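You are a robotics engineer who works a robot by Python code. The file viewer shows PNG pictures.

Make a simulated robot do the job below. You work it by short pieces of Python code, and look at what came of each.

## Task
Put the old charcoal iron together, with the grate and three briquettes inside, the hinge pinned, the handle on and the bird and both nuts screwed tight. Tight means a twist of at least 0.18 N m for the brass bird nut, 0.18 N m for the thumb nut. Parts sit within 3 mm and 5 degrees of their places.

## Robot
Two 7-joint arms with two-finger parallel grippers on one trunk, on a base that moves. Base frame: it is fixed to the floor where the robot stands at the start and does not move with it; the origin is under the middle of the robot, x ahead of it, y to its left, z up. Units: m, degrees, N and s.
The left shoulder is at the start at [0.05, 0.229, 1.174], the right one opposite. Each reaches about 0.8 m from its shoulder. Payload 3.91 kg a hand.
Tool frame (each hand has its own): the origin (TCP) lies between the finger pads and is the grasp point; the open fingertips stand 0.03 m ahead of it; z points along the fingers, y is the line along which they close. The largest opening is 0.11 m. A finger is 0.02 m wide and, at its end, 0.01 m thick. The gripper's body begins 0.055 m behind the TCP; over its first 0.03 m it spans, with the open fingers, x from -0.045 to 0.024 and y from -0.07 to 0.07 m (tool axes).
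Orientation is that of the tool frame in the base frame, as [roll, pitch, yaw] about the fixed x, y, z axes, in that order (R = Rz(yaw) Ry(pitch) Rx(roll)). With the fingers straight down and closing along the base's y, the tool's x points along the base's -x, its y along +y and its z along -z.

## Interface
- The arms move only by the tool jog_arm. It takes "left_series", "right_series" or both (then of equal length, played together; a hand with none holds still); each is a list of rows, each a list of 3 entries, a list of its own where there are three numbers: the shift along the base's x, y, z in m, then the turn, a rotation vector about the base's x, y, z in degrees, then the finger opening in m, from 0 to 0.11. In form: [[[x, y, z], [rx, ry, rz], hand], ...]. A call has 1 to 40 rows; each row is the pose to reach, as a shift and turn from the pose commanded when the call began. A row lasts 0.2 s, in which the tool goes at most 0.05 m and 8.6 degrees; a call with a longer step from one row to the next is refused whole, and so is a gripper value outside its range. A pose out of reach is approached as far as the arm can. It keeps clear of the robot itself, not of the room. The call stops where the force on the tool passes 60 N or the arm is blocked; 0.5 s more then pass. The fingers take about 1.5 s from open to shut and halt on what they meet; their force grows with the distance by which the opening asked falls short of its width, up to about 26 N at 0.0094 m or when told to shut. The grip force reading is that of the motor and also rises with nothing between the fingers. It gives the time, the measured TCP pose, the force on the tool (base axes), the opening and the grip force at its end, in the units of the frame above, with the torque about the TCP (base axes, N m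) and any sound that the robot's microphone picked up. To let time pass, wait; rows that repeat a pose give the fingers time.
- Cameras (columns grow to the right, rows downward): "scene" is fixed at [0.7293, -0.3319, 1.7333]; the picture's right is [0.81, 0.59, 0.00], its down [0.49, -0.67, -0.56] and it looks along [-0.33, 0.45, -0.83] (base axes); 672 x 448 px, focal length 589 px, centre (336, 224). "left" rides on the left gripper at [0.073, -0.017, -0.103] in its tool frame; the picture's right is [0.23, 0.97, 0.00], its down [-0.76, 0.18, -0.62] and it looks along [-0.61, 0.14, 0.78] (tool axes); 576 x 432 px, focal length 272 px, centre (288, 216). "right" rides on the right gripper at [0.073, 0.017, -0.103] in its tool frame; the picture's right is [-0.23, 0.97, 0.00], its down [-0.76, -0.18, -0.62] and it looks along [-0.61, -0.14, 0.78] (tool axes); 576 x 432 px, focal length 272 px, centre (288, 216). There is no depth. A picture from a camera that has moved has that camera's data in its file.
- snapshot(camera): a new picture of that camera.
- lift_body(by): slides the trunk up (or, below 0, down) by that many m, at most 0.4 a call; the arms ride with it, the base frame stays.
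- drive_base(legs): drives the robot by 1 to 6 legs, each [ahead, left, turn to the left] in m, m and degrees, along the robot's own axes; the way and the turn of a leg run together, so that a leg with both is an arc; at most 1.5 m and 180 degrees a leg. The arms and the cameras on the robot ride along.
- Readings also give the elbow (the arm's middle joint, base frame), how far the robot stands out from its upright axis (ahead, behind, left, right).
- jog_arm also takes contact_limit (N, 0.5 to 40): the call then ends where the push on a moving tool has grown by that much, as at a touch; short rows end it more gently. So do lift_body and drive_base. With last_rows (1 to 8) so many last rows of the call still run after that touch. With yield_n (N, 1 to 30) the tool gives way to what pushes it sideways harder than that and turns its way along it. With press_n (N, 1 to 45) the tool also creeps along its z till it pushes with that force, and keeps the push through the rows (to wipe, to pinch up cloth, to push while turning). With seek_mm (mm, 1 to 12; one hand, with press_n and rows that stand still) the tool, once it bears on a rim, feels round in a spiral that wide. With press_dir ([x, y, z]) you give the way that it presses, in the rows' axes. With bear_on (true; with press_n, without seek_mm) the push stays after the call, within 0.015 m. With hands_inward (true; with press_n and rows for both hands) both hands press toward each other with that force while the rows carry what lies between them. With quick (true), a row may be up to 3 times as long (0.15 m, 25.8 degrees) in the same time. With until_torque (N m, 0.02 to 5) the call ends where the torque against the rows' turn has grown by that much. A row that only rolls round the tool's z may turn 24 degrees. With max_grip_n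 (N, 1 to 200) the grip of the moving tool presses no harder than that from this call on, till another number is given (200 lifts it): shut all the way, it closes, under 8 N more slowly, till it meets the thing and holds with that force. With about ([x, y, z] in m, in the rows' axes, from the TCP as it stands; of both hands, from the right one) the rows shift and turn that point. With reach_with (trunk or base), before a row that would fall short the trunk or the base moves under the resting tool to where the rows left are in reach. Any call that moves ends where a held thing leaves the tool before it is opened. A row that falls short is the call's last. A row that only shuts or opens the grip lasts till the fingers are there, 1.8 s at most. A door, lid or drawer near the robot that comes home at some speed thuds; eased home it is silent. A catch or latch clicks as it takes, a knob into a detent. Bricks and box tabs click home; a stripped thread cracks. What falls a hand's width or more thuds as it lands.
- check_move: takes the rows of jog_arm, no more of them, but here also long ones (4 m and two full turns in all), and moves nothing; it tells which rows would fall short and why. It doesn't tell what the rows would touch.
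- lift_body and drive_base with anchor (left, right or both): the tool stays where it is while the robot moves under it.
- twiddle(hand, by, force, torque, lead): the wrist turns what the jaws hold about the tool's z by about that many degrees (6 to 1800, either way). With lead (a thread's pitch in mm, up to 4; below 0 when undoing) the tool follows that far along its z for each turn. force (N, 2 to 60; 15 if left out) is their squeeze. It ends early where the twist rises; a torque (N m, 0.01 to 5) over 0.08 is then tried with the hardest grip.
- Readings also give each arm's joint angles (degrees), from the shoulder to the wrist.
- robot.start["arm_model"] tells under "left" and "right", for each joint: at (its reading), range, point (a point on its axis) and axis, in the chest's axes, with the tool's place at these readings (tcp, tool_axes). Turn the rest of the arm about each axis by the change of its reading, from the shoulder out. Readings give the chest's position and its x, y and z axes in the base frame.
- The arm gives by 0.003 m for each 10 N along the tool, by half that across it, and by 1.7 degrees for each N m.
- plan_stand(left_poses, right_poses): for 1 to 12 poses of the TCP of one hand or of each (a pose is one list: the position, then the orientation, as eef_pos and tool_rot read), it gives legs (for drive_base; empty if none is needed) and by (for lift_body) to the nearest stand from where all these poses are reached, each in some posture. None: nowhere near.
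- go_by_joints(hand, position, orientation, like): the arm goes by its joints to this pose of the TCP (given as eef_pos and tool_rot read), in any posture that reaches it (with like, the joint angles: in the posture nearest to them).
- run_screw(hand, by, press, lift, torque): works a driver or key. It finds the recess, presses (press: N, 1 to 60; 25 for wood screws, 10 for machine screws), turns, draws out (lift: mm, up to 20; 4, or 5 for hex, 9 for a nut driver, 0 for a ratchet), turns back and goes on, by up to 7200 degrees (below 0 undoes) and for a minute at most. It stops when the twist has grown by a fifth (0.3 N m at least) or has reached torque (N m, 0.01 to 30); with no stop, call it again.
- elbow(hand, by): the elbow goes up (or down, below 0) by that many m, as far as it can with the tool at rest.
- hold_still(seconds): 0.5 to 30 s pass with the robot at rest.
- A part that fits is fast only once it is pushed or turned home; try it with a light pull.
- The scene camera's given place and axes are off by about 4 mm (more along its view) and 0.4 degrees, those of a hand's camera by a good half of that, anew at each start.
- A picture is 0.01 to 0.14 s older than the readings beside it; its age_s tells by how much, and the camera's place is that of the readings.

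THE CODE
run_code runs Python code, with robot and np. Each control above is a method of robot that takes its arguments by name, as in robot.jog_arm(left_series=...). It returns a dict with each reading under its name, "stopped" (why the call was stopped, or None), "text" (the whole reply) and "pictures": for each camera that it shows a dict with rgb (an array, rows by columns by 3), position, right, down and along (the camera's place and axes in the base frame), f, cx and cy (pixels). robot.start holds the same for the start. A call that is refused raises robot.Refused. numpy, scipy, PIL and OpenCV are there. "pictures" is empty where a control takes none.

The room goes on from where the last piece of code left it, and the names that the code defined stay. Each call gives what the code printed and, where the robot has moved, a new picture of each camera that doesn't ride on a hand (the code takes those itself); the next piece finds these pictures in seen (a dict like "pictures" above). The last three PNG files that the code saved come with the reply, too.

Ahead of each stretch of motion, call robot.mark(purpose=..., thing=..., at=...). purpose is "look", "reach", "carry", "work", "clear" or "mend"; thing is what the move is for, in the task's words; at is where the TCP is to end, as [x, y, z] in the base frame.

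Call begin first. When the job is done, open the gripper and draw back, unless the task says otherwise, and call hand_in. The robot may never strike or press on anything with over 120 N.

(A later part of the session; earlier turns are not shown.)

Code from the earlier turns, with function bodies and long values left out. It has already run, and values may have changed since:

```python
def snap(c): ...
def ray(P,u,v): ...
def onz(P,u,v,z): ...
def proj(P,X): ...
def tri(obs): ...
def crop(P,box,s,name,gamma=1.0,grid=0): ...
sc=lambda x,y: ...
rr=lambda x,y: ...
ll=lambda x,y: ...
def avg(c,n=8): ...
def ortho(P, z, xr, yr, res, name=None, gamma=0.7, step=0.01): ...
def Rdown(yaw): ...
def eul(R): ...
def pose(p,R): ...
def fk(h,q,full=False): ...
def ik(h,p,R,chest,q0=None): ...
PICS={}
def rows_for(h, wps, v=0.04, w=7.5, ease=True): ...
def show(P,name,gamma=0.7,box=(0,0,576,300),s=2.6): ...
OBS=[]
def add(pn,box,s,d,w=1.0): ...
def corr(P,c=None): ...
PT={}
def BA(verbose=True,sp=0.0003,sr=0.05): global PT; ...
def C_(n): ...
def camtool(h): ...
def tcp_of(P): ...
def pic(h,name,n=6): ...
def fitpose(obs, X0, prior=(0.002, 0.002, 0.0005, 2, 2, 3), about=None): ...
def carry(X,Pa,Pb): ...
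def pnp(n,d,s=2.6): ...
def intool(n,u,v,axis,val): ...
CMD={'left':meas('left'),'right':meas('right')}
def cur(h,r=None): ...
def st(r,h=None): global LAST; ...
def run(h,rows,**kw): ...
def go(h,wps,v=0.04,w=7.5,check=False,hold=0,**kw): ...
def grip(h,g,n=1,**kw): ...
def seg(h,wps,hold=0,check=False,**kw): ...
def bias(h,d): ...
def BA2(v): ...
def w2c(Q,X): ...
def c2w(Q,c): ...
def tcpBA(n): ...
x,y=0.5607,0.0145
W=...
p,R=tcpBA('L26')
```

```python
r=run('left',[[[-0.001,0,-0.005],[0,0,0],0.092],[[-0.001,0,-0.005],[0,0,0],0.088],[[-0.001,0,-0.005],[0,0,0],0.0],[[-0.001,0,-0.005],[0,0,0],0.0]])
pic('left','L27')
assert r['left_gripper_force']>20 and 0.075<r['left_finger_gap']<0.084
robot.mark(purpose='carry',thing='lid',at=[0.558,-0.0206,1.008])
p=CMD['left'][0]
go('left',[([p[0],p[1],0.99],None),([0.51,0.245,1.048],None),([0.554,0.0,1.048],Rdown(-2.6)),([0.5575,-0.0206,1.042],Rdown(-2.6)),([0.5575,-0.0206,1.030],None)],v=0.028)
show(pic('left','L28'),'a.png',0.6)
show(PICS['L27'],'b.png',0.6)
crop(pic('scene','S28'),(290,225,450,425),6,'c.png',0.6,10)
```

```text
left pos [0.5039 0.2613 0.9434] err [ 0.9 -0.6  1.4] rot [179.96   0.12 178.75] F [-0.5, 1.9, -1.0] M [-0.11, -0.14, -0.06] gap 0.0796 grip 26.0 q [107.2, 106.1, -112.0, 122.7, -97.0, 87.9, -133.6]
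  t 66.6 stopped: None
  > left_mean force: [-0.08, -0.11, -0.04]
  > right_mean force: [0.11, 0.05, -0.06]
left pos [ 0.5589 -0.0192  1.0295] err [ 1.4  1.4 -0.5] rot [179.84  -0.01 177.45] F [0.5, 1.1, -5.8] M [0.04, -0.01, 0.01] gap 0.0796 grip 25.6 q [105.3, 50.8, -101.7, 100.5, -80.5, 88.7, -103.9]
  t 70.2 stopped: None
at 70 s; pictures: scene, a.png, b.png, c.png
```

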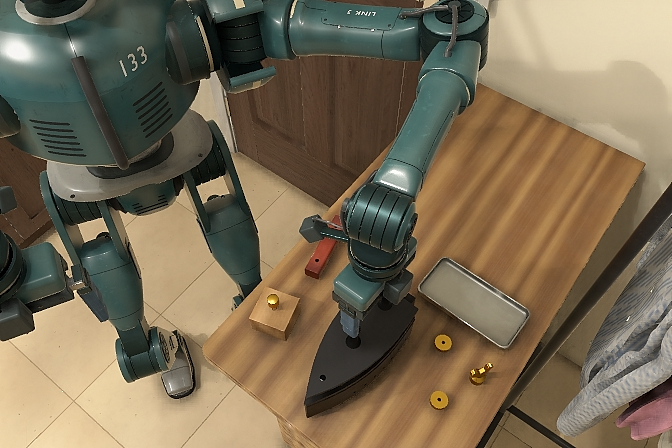

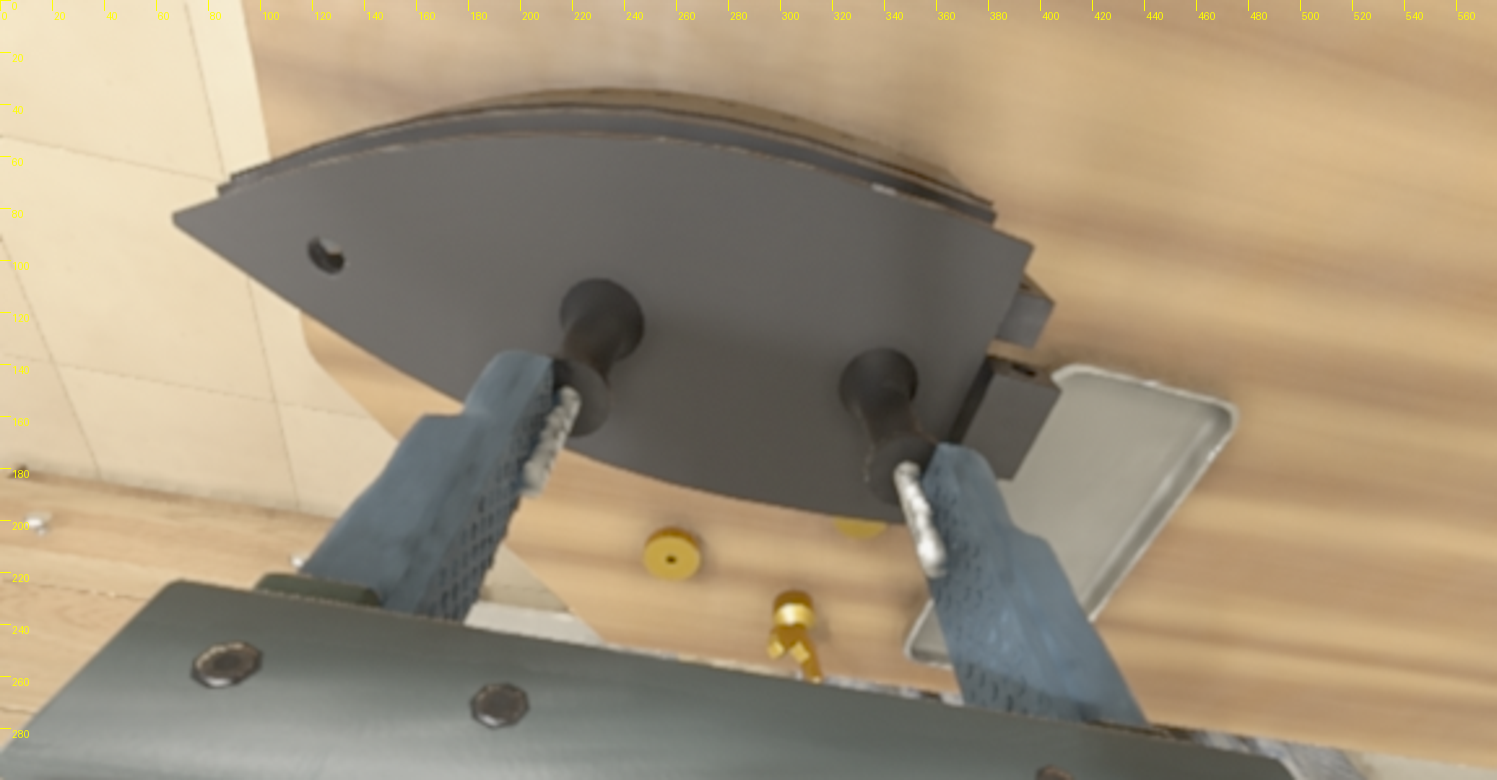

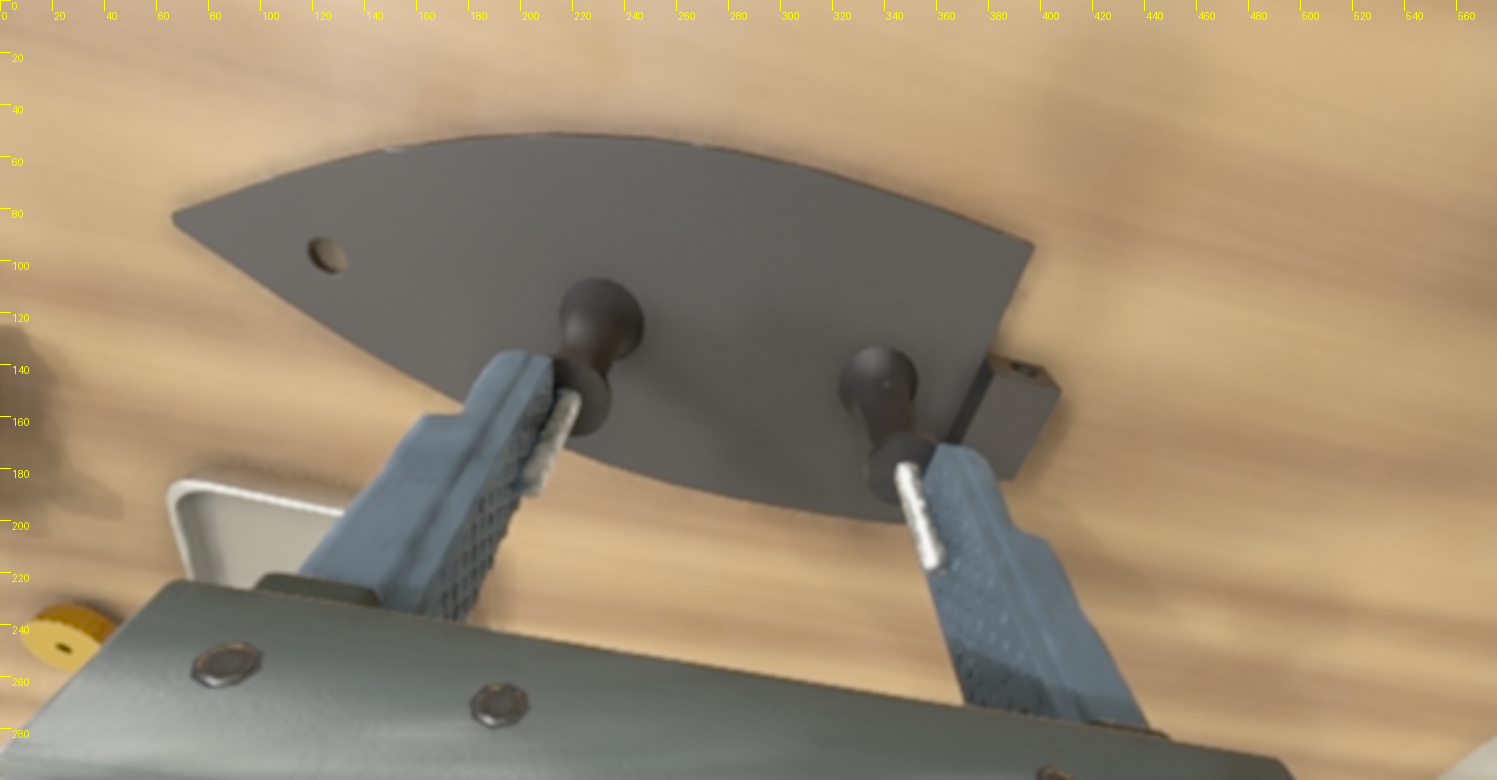

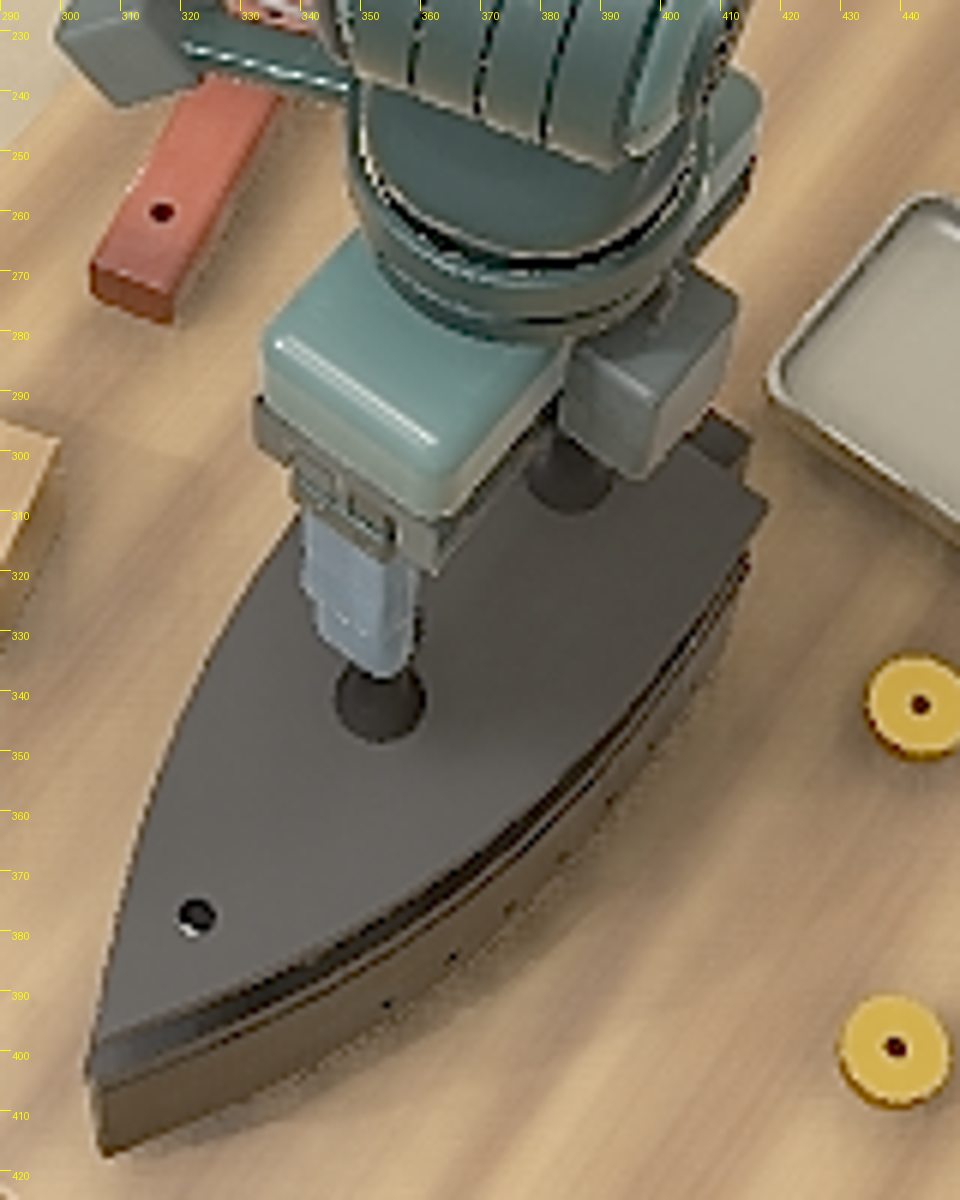

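```python
crop(PICS['L28'],(55,50,155,120),12,'a.png',0.6,10)
crop(PICS['L28'],(345,65,425,165),11,'b.png',0.6,10)
```

```text
at 70 s; pictures: a.png, b.png
```

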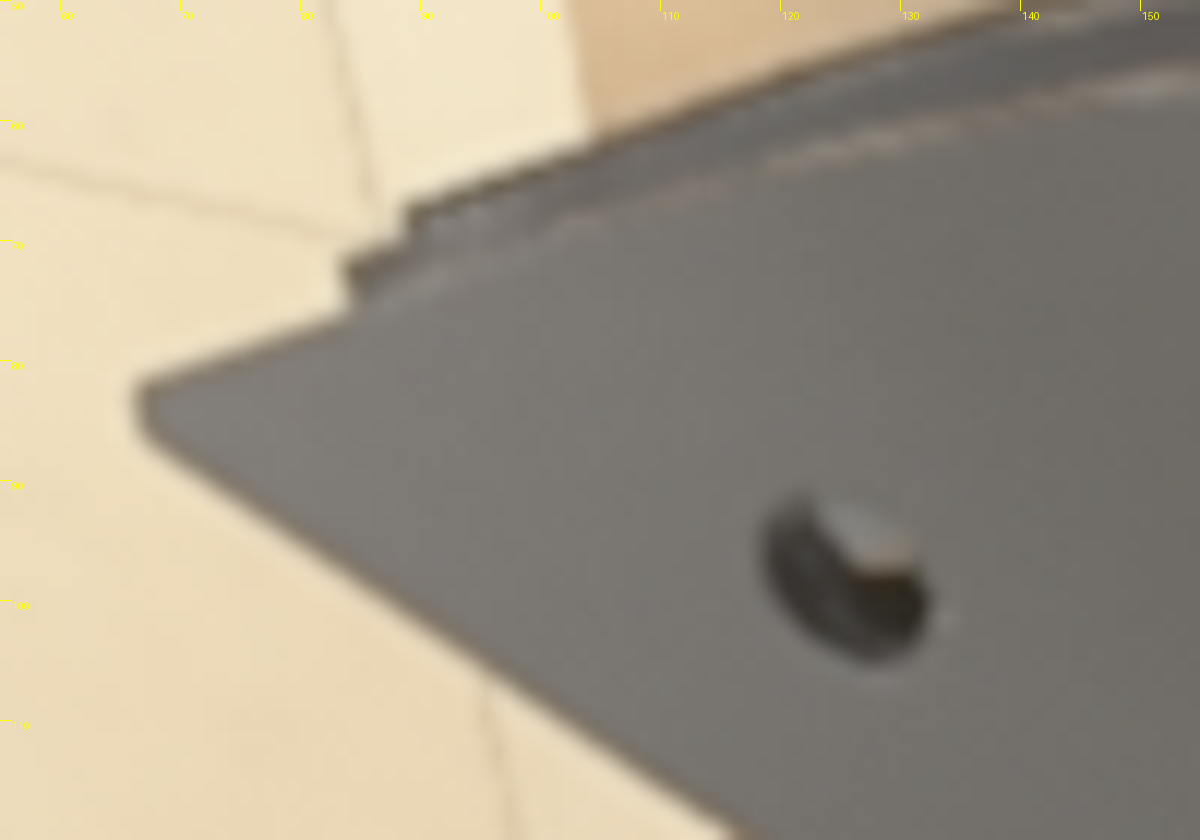

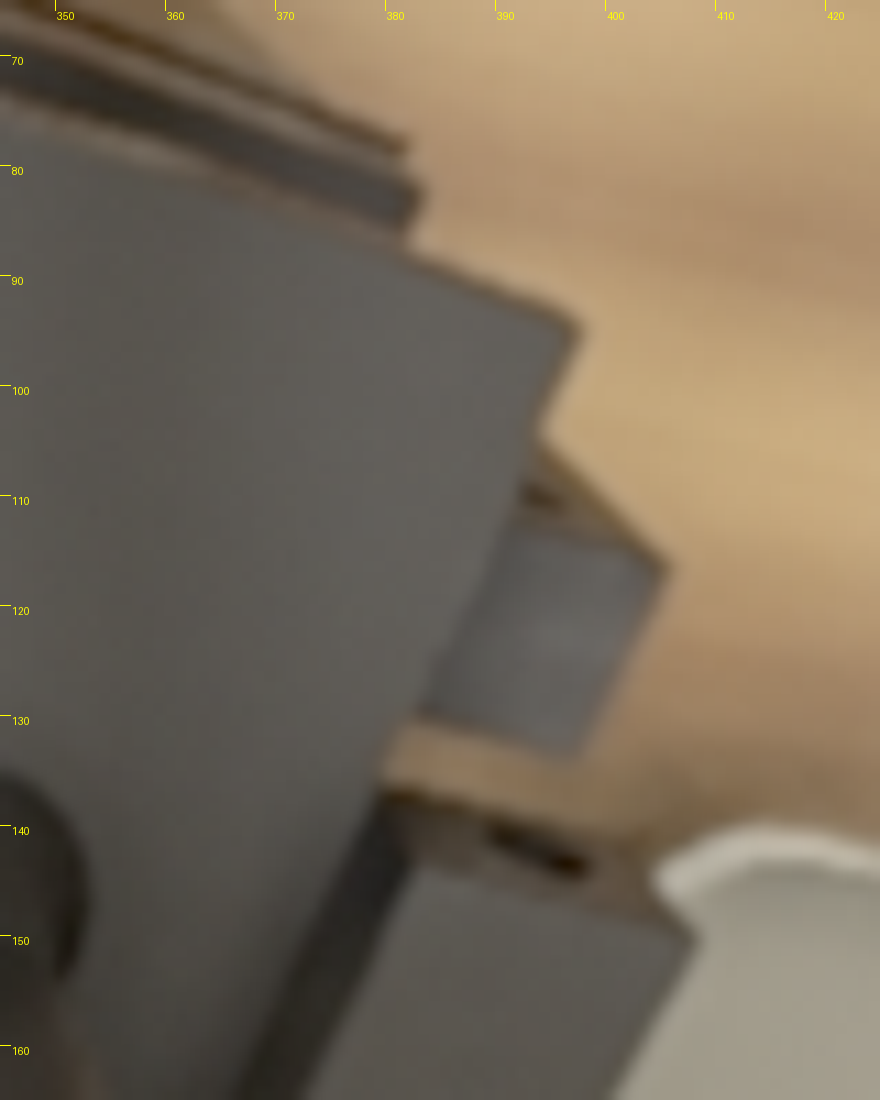

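```python
add('L27',(0,0),2.6,{'lidtip':(173,219),'lidhole':(326.5,255),'lidc1':(1036,247),'kbi':(1063,391),'kfi':(994,373),'n1':(63,648)})
add('L28',(345,65),11,{'c1':(429,192),'l1bo':(674,566),'l1bi':(573,764)})
add('L28',(55,50),12,{'nose':(345,292)},0.7)
add('L28',(0,0),2.6,{'n2':(671,559.5)})
BA2(['stud','lidhole'])
LK=['lidtip','lidhole','lidc1','lidc2','st1','st2','col1','col2','kbi','kbo','kfi','kfo','khole']
def moved(keys,na,nb,X=None): return {k:c2w(C_(nb),w2c(C_(na),(X or PT)[k])) for k in keys}
Q=C_('L28');QS=C_('S0')
L28=fitpose([(Q,'lidhole',55+847/12,50+577/12),(Q,'lidtip',55+136/12,50+412/12),(Q,'lidc1',345+586/11,65+329/11),(Q,'kbi',345+702/11,65+940/11),(Q,'kfi',345+412/11,65+864/11),(QS,'lidhole',290+196.5/6,225+918/6),(QS,'lidc2',290+771/6,225+500/6)],moved(LK,'L27','L28'),prior=(.001,.001,.0005,.5,.5,1))
for a,b in (('lidhole','stud'),('lidtip','nose'),('lidc1','c1'),('lidc2','c2'),('kbi','l1bi'),('kbo','l2bi')): print(a,L28[a],((PT[b]-L28[a])*1000).round(1))
print(tcpBA('L28')[0],tcpBA('L27')[0],CMD['left'][0])
```

```text
rms 0.29761165740506496 fg [-0.0005  0.0005 -0.0005] fres [ 0.3  0.   0.9  0.1 -0.1  0.7 -0.1  0.2 -0.3 -0.7 -0.1 -0.2  0.1 -0.2  0.   0.  -0.4  0.2  0.4  0.3 -0.8 -0.1 -0.3  0. ]
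left [0.58 0.52 2.17] [-0.08  0.18 -0.16] sd [0.19 0.6  0.81] [0.06 0.06 0.06]
right [1.23 1.97 2.61] [-0.2   0.04  0.16] sd [1.16 1.4  1.48] [0.17 0.14 0.14]
scene [-0.69 -2.26  3.65] [-0.35 -0.09 -0.13] sd [1.97 2.13 1.65] [0.12 0.12 0.08]
  out ('L2', 'l1bi') [-0.2 -1.3]
  out ('L2', 'l2fi') [-1.1 -0.8]
  out ('L1', 'ci3') [-1.1 -0. ]
  out ('R0', 'b1') [-1.1  0.4]
  out ('L6', 'ci1') [-1.3  0.1]
  out ('L9', 'l2fi') [-0.5  1.7]
  out ('L10', 'ci2') [ 0.2 -1.1]
  out ('L9', 'q1') [-0.3  1. ]
  out ('L16', 'pin') [-0.1 -1. ]
stud [ 0.553  -0.125   0.9413]
lidhole [0.5013 0.1571 0.8641]
fit [ 0.01 -0.    0.1 ] [ 0.01 -0.13 -0.01] res [-0.   0.2  0.1 -0.1  0.   0.  -0.  -0.   0.1  0.1 -0.1 -0.2 -0.5  0.4]
lidhole [ 0.5537 -0.1227  0.9499] [-0.7 -2.3 -8.6]
lidtip [ 0.5521 -0.1572  0.9492] [ -0.5  -2.9 -23.8]
lidc1 [0.5197 0.0457 0.9499] [ -1.2  -2.5 -25.1]
lidc2 [0.6041 0.0412 0.95  ] [ -0.4  -2.1 -25.3]
kbi [0.5491 0.063  0.9613] [ -2.6  -2.8 -20. ]
kbo [0.5765 0.0617 0.9608] [  1.2  -2.7 -19.8]
[ 0.5584 -0.0187  1.0293] [0.5034 0.2613 0.9434] [ 0.5575 -0.0206  1.03  ]
at 70 s; pictures: none, as the robot has not moved
```

```python
x,y=0.5569,-0.0228
R=Rdown(-2.6)
r=seg('left',[([x,y,1.028],R,0.002),([x,y,1.019],R,0.0015),([x,y,1.012],R,0.003),([x,y,1.004],R,0.0015)],contact_limit=6)
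show(pic('left','L29'),'a.png',0.6)
crop(PICS['L29'],(55,50,155,120),12,'b.png',0.6,10)
crop(PICS['L29'],(345,75,435,205),8,'c.png',0.6,10)
```

```text
left pos [ 0.5576 -0.0226  1.0229] err [0.7 0.2 0. ] rot [179.82  -0.12 177.42] F [-0.6, -0.1, -6.2] M [0.02, -0.02, 0.04] gap 0.0796 grip 25.9 q [104.6, 50.3, -101.7, 100.5, -80.9, 88.2, -103.5]
  t 72.3 stopped: stopped in row 8 (left hand): the force on the tool changed by as much as was asked; the commanded pose now lies on the row's line, as far along as the tool got
at 72 s; pictures: scene, a.png, b.png, c.png
```

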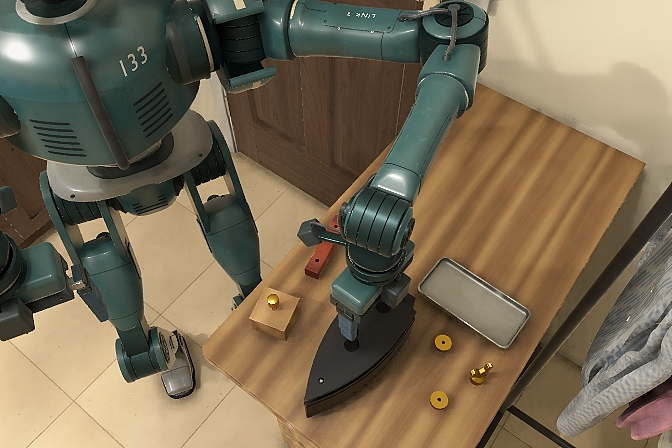

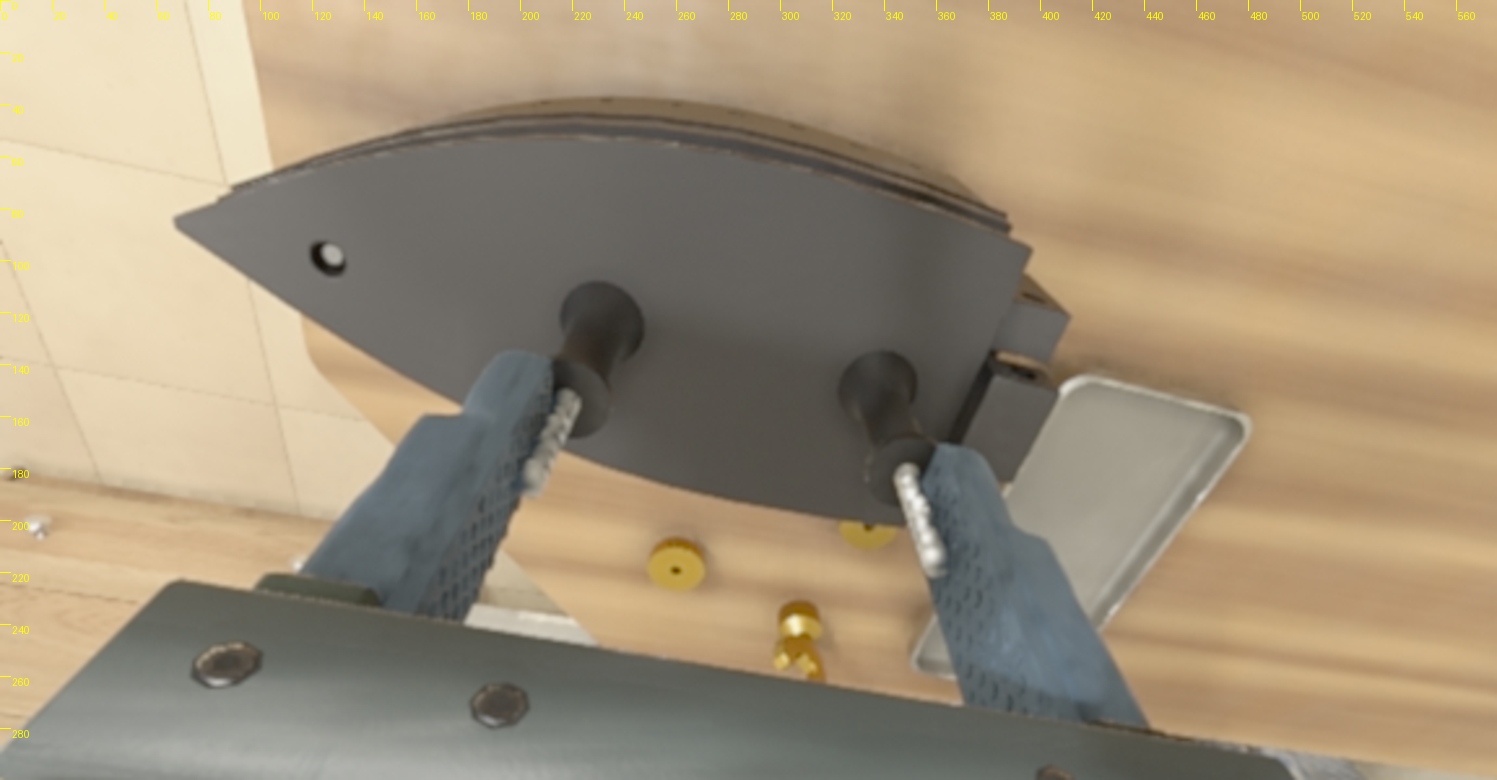

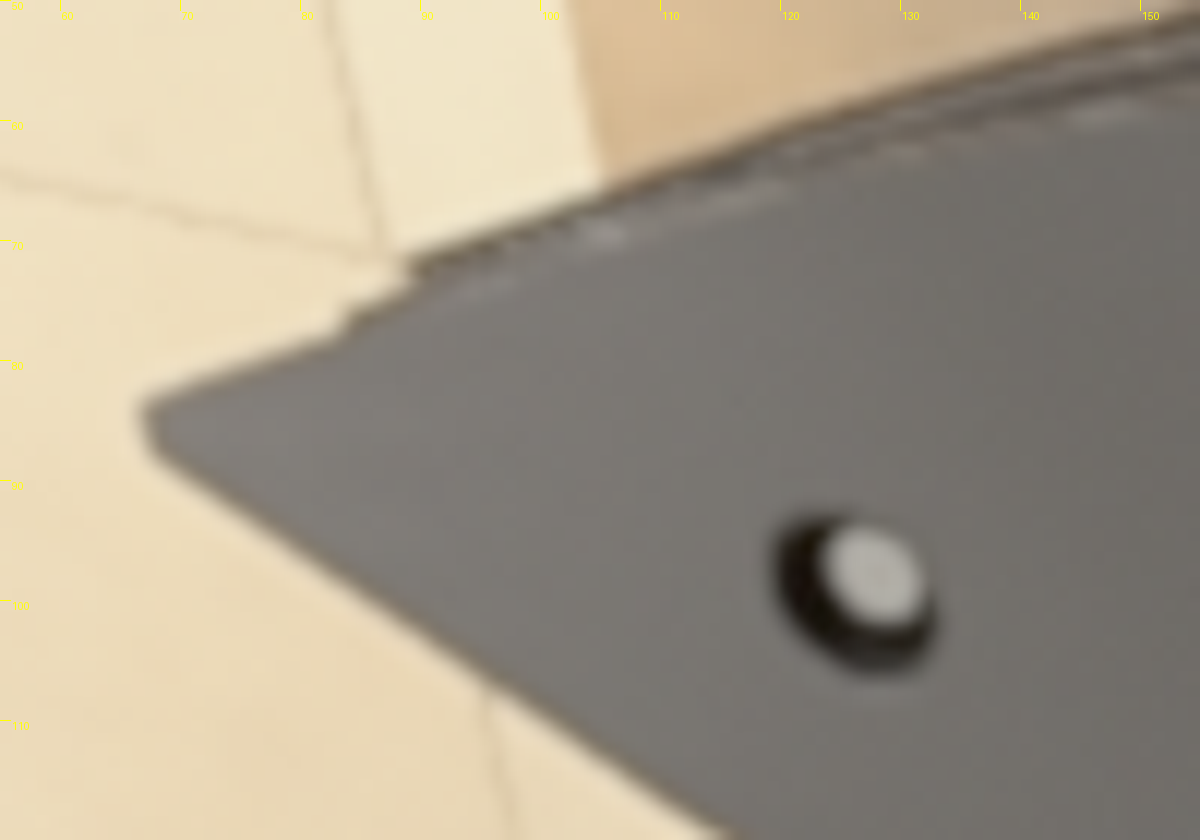

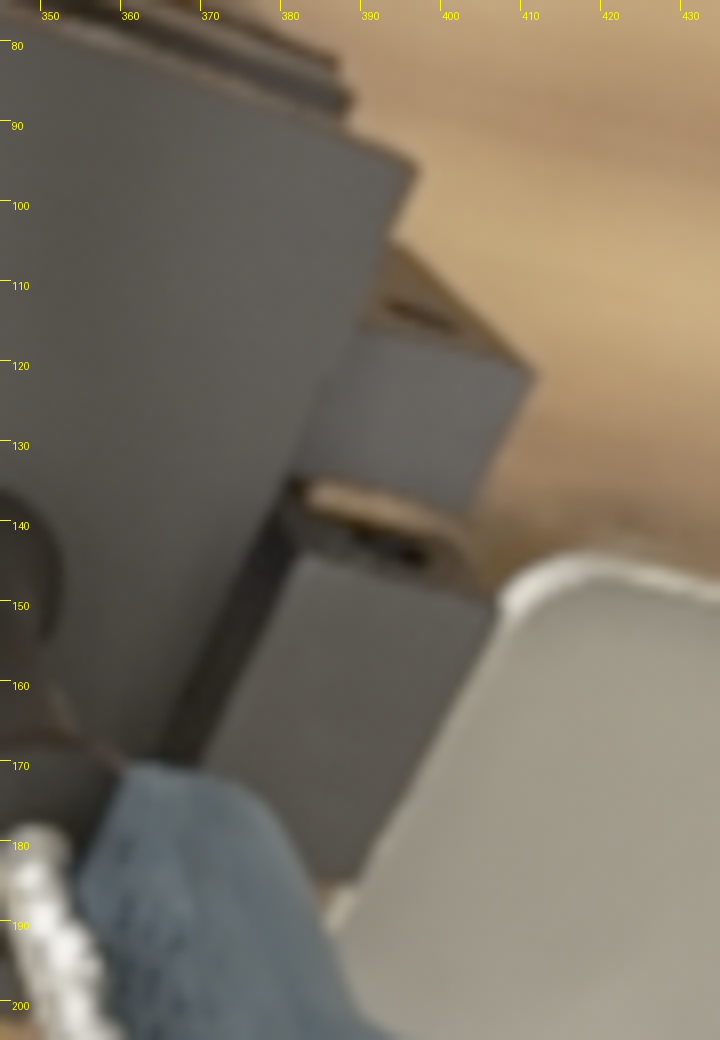

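```python
add('L29',(345,75),8,{'c1':(358,97),'l1bo':(540,374),'l1bi':(464,521)})
add('L29',(55,50),12,{'stud':(875,575)})
add('L29',(0,0),2.6,{'n2':(675.5,570),'n1':(868,527)})
BA2(['stud','l1fo','l2fo','l2fi'])
Q=C_('L29')
L29=fitpose([(Q,'lidhole',55+854/12,50+592/12),(Q,'lidtip',55+144/12,50+430/12),(Q,'lidc1',345+423/8,75+169/8),(Q,'kbi',345+505/8,75+604/8),(Q,'kfi',345+299/8,75+552/8)],moved(LK,'L27','L29'),prior=(.001,.001,.0005,1,1,1))
for a,b in (('lidhole','stud'),('lidtip','nose'),('lidc1','c1'),('lidc2','c2'),('kbi','l1bi'),('kbo','l2bi')): print(a,L29[a],((PT[b]-L29[a])*1000).round(1))
print(tcpBA('L29')[0],CMD['left'][0])
crop(pic('scene','S29'),(290,265,430,425),7,'a.png',0.6,10)
```

```text
rms 0.29620423190673284 fg [-0.0005  0.0005 -0.0005] fres [ 0.3  0.   0.8  0.1 -0.1  0.7 -0.2  0.2 -0.3 -0.7 -0.1 -0.2  0.1 -0.2 -0.   0.  -0.4  0.2  0.4  0.4 -0.8 -0.1 -0.3  0. ]
left [0.57 0.52 2.14] [-0.08  0.18 -0.15] sd [0.19 0.6  0.81] [0.06 0.06 0.06]
right [1.16 1.99 2.57] [-0.19  0.04  0.16] sd [1.15 1.4  1.47] [0.17 0.14 0.13]
scene [-0.67 -2.25  3.43] [-0.35 -0.1  -0.13] sd [1.96 2.13 1.63] [0.12 0.12 0.08]
  out ('L2', 'l1bi') [-0.3 -1.3]
  out ('L2', 'l2fi') [-1.1 -0.8]
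  out ('L1', 'ci3') [-1.1 -0. ]
  out ('R0', 'b1') [-1.1  0.4]
  out ('L6', 'ci1') [-1.3  0.1]
  out ('L9', 'l2fi') [-0.5  1.7]
  out ('L10', 'ci2') [ 0.2 -1.1]
  out ('L9', 'q1') [-0.3  1. ]
  out ('L16', 'pin') [-0. -1.]
stud [ 0.553  -0.1251  0.9413]
l1fo [0.5326 0.0437 0.9406]
l2fo [0.5898 0.0405 0.9409]
l2fi [0.5765 0.0412 0.9412]
fit [ 0.56  0.24 -0.23] [-0.16 -0.33  0.04] res [-0.1  0.2  0.  -0.2 -0.1 -0.4  0.3  0.3 -0.1  0.1]
lidhole [ 0.5534 -0.1253  0.9435] [-0.4  0.2 -2.2]
lidtip [ 0.5519 -0.1598  0.9428] [ -0.3  -0.4 -17.5]
lidc1 [0.5193 0.0431 0.943 ] [ -0.8   0.  -18.2]
lidc2 [0.6038 0.0387 0.9433] [ -0.    0.4 -18.6]
kbi [0.5487 0.0604 0.9545] [ -2.2  -0.3 -13.1]
kbo [0.576  0.0592 0.954 ] [  1.6  -0.2 -13. ]
[ 0.5575 -0.0216  1.023 ] [ 0.5569 -0.0228  1.0229]
at 72 s; pictures: a.png
```

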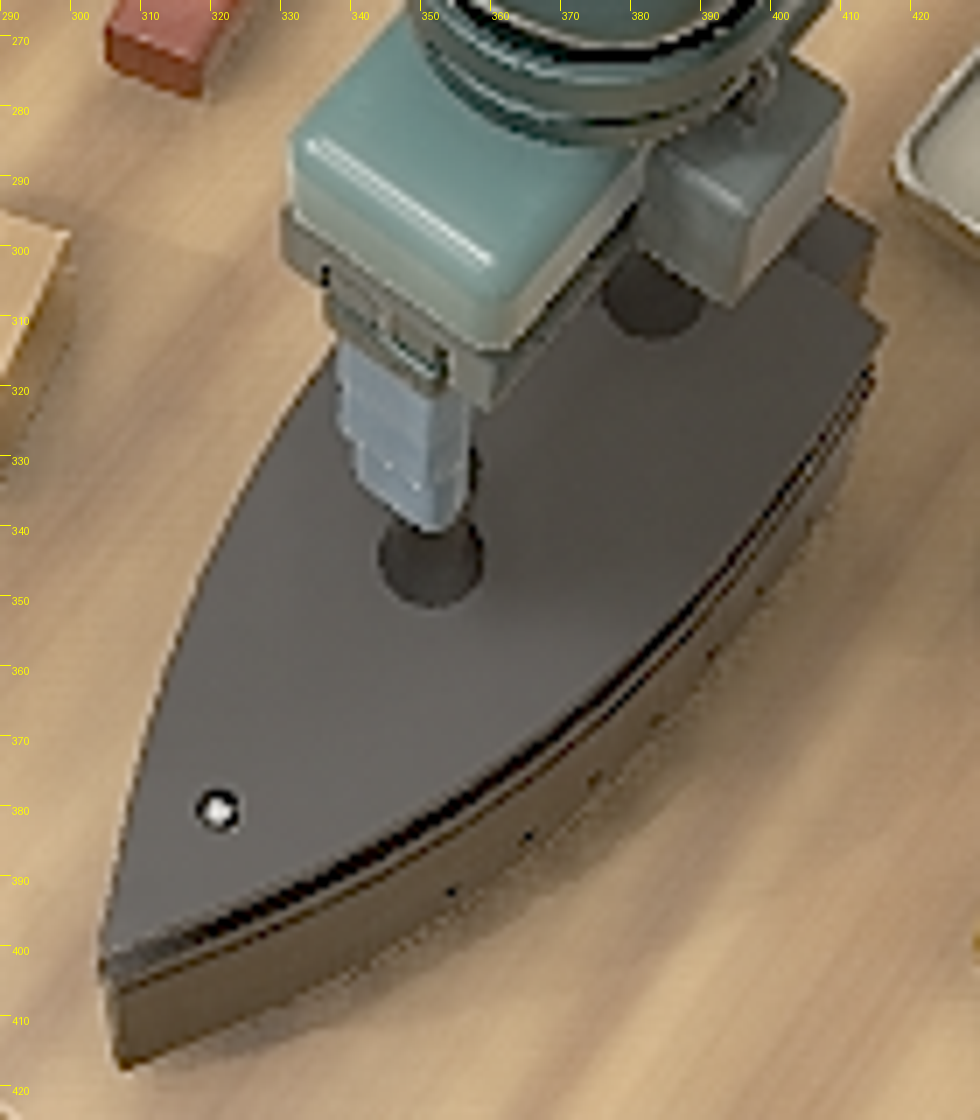

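```python
x,y=0.5561,-0.0232
r=seg('left',[([x,y,1.0228],R,0.002),([x,y,1.018],R,0.0012),([x,y,1.012],R,0.003),([x,y,1.004],R,0.0015)],contact_limit=8)
show(pic('left','L30'),'a.png',0.6)
crop(PICS['L30'],(55,50,155,120),12,'b.png',0.6,10)
crop(PICS['L30'],(345,75,435,205),8,'c.png',0.6,10)
```

```text
left pos [ 0.5577 -0.0227  1.0102] err [1.6 0.5 0. ] rot [179.94  -0.12 177.4 ] F [0.4, -0.3, -5.4] M [-0.03, 0.02, -0.06] gap 0.0796 grip 25.9 q [102.9, 50.6, -102.0, 100.9, -82.2, 86.5, -103.2]
  t 75.7 stopped: stopped in row 13 (left hand): the force on the tool changed by as much as was asked; the commanded pose now lies on the row's line, as far along as the tool got
at 76 s; pictures: scene, a.png, b.png, c.png
```

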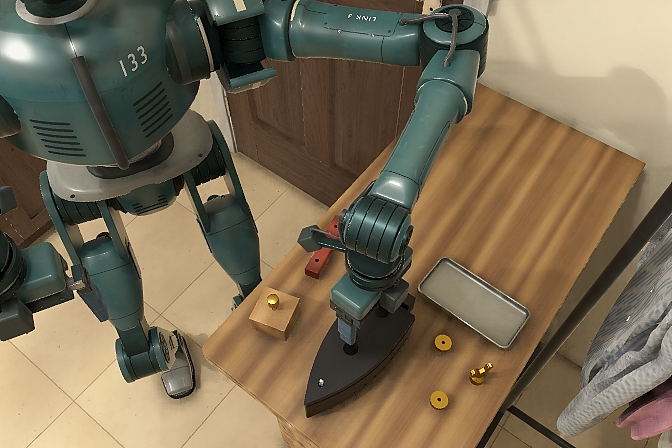

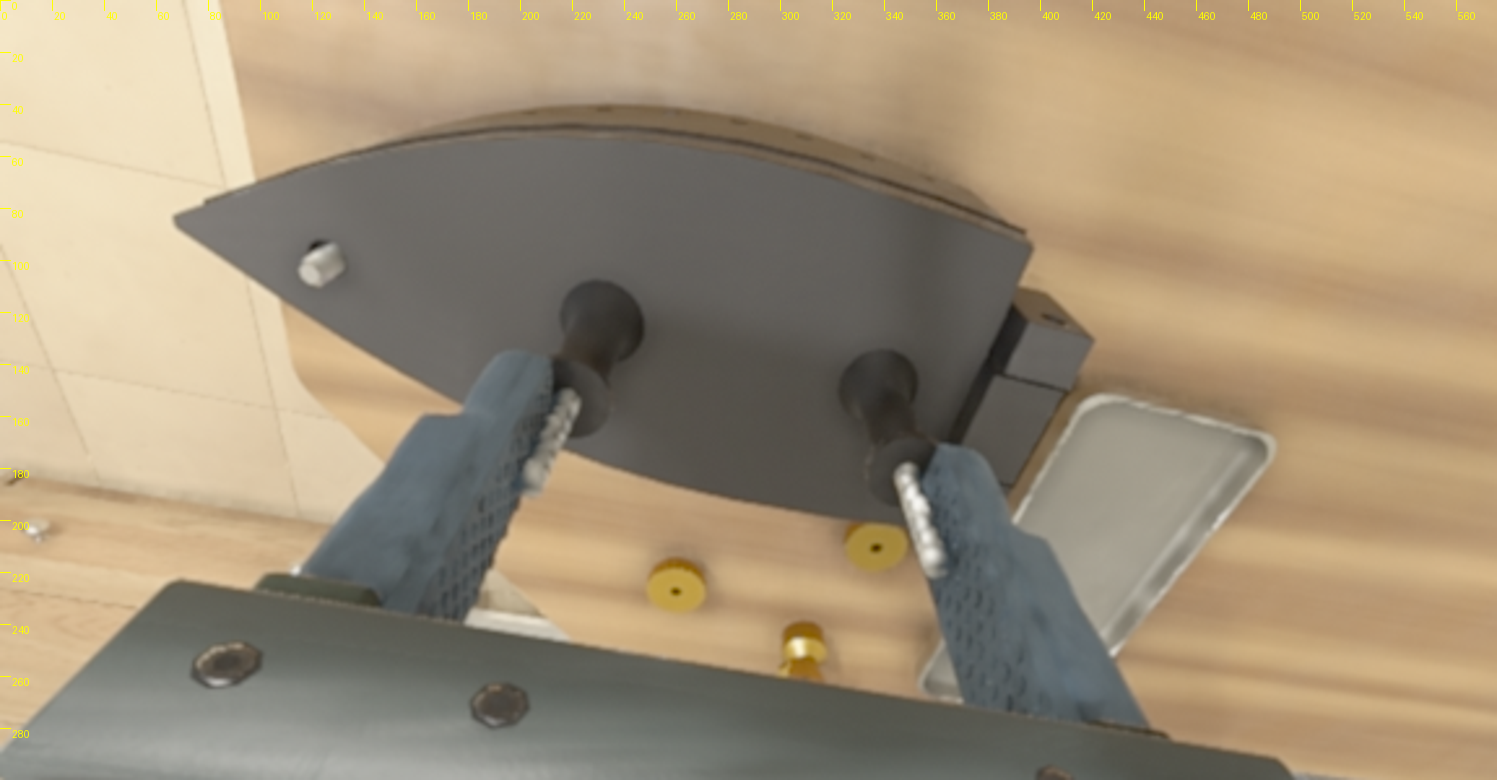

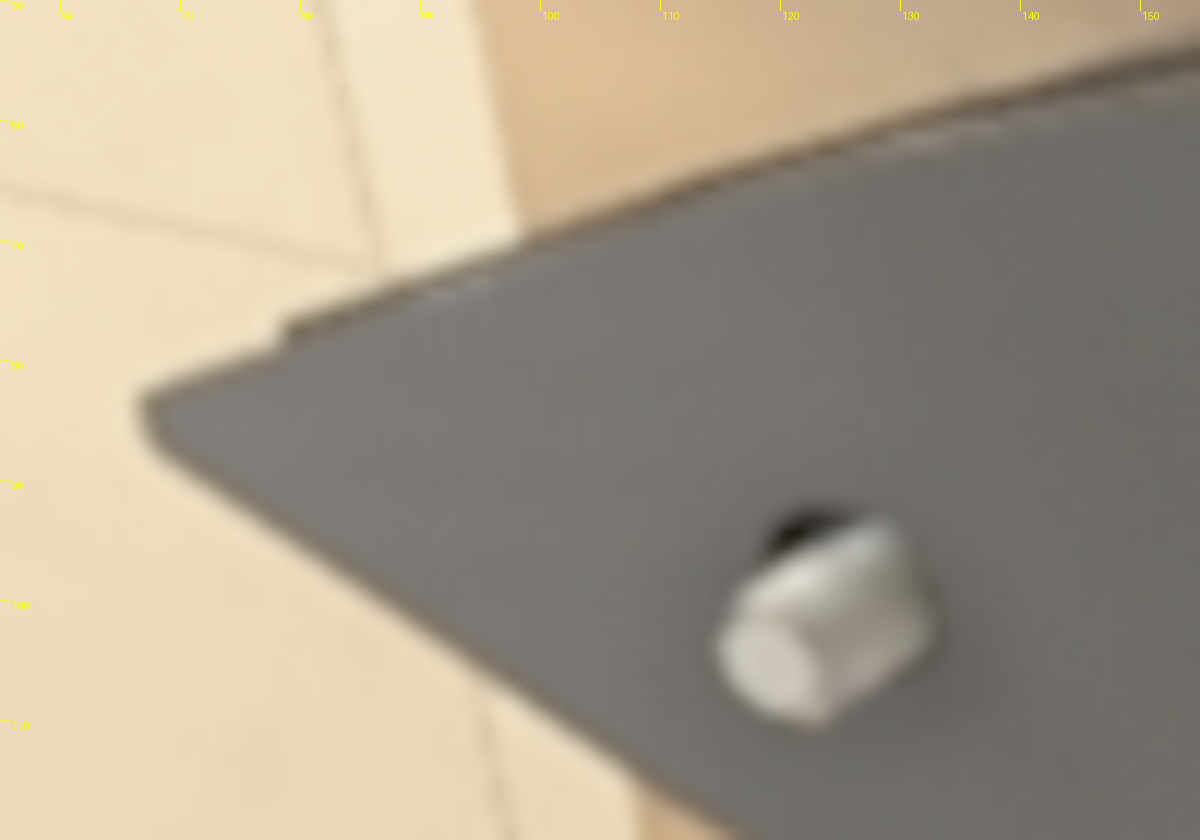

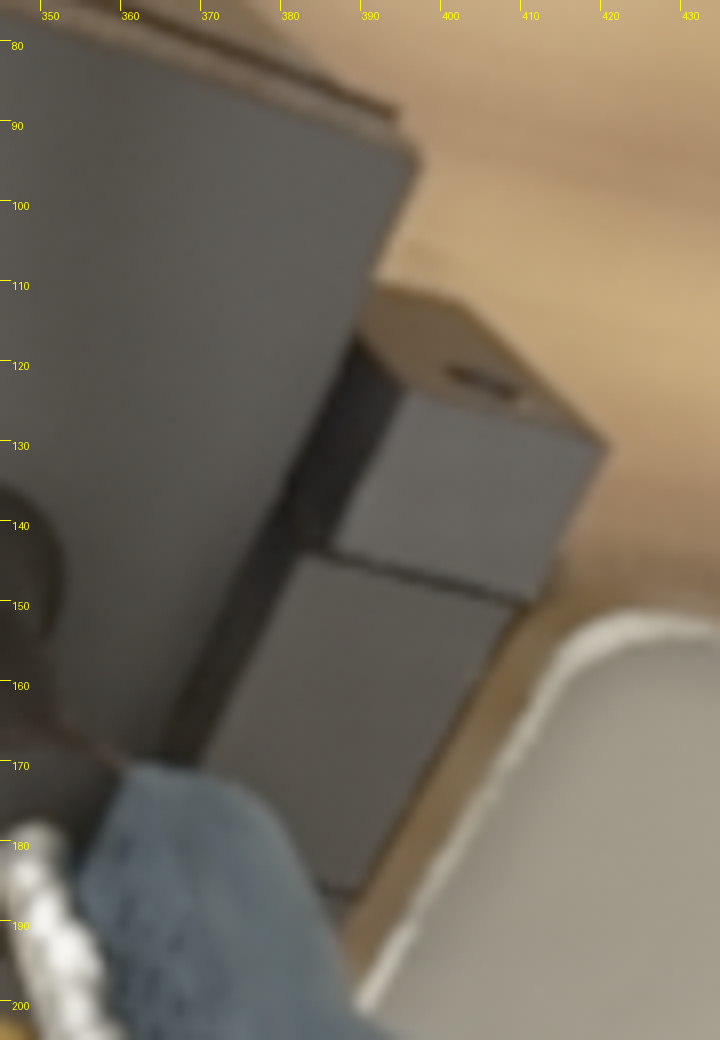

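```python
add('L30',(345,75),8,{'l1bo':(613,446),'l1bi':(536,598),'l1fo':(407,391),'hole1o':(484,384)})
add('L30',(55,50),12,{'stud':(771,665)})
add('L30',(0,0),2.6,{'n2':(675.5,591),'n1':(876,548)})
add('L2',(130,0),10,{'hole1o':(773,374)});add('L1',(235,70),5,{'hole1o':(619,651)},0.5);add('L0',(130,170),6,{'hole1o':(469,352)},0.5)
BA2(['stud','l1fo','l1bo','hole1o','hole1i','pin','blkA','blkB','blkC'])
Q=C_('L30')
L30=fitpose([(Q,'lidtip',55+142/12,50+422/12),(Q,'lidc1',345+424/8,75+163/8),(Q,'kbi',345+515/8,75+612/8),(Q,'kfi',345+302/8,75+556/8)],moved(LK,'L27','L30'),prior=(.001,.001,.0005,1,1,1))
for a,b in (('lidhole','stud'),('lidtip','nose'),('lidc1','c1'),('lidc2','c2'),('kbi','l1bi'),('kbo','l2bi')): print(a,L30[a],((PT[b]-L30[a])*1000).round(1))
print(tcpBA('L30')[0],CMD['left'][0],L30['st1'],L30['st2'],L30['khole'])
crop(PICS['L17'],(480,180,576,270),11,'a.png',0.9,10)
crop(PICS['L24'],(0,85,100,170),12,'b.png',0.9,10)
crop(PICS['L20'],(25,125,115,205),13,'c.png',0.9,10)
```

```text
rms 0.30200671562663434 fg [-0.0005  0.0005 -0.0004] fres [ 0.3  0.   0.9  0.1 -0.1  0.7 -0.2  0.2 -0.3 -0.7 -0.1 -0.2  0.  -0.2 -0.   0.  -0.4  0.2  0.4  0.4 -0.9 -0.1 -0.3  0. ]
left [0.57 0.51 2.09] [-0.08  0.18 -0.16] sd [0.19 0.6  0.8 ] [0.06 0.06 0.06]
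right [1.11 2.06 2.49] [-0.19  0.04  0.15] sd [1.15 1.4  1.46] [0.17 0.14 0.13]
scene [-0.63 -2.27  3.24] [-0.35 -0.1  -0.13] sd [1.96 2.12 1.62] [0.12 0.12 0.08]
  out ('L2', 'l1bi') [-0.3 -1.2]
  out ('L2', 'l2fi') [-1.1 -0.8]
  out ('L1', 'ci3') [-1.1  0. ]
  out ('R0', 'b1') [-1.1  0.4]
  out ('L6', 'ci1') [-1.3  0.1]
  out ('L9', 'l2fi') [-0.5  1.7]
  out ('L10', 'ci2') [ 0.2 -1.1]
  out ('L9', 'q1') [-0.3  1. ]
  out ('L16', 'pin') [-0. -1.]
  out ('L1', 'hole1o') [ 1.6 -0.5]
stud [ 0.553  -0.1251  0.9414]
l1fo [0.5327 0.0436 0.9407]
l1bo [0.5336 0.0609 0.9412]
hole1o [0.5329 0.0524 0.9337]
hole1i [0.5462 0.0519 0.9336]
pin [ 0.4166 -0.0655  0.9306]
blkA [ 0.3951 -0.1013  0.8988]
blkB [ 0.4528 -0.086   0.8991]
blkC [ 0.4372 -0.0292  0.8995]
fit [0.37 0.17 0.35] [ 0.05 -0.25  0.02] res [ 0.1  0.   0.4  0.3 -0.4 -0.4 -0.1 -0.2]
lidhole [ 0.5527 -0.1263  0.93  ] [ 0.3  1.2 11.3]
lidtip [ 0.5511 -0.1609  0.9294] [ 0.5  0.6 -3.9]
lidc1 [0.5187 0.0421 0.9298] [-0.2  1.  -4.9]
lidc2 [0.6032 0.0376 0.9299] [ 0.6  1.4 -5.2]
kbi [0.5481 0.0594 0.9412] [-1.6  0.7  0.4]
kbo [0.5755 0.0582 0.9407] [2.2 0.8 0.4]
[ 0.5572 -0.0224  1.0092] [ 0.5561 -0.0232  1.0102] [ 0.5562 -0.0596  1.0092] [0.5603 0.0152 1.0085] [0.5761 0.0494 0.9339]
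at 76 s; pictures: a.png, b.png, c.png
```

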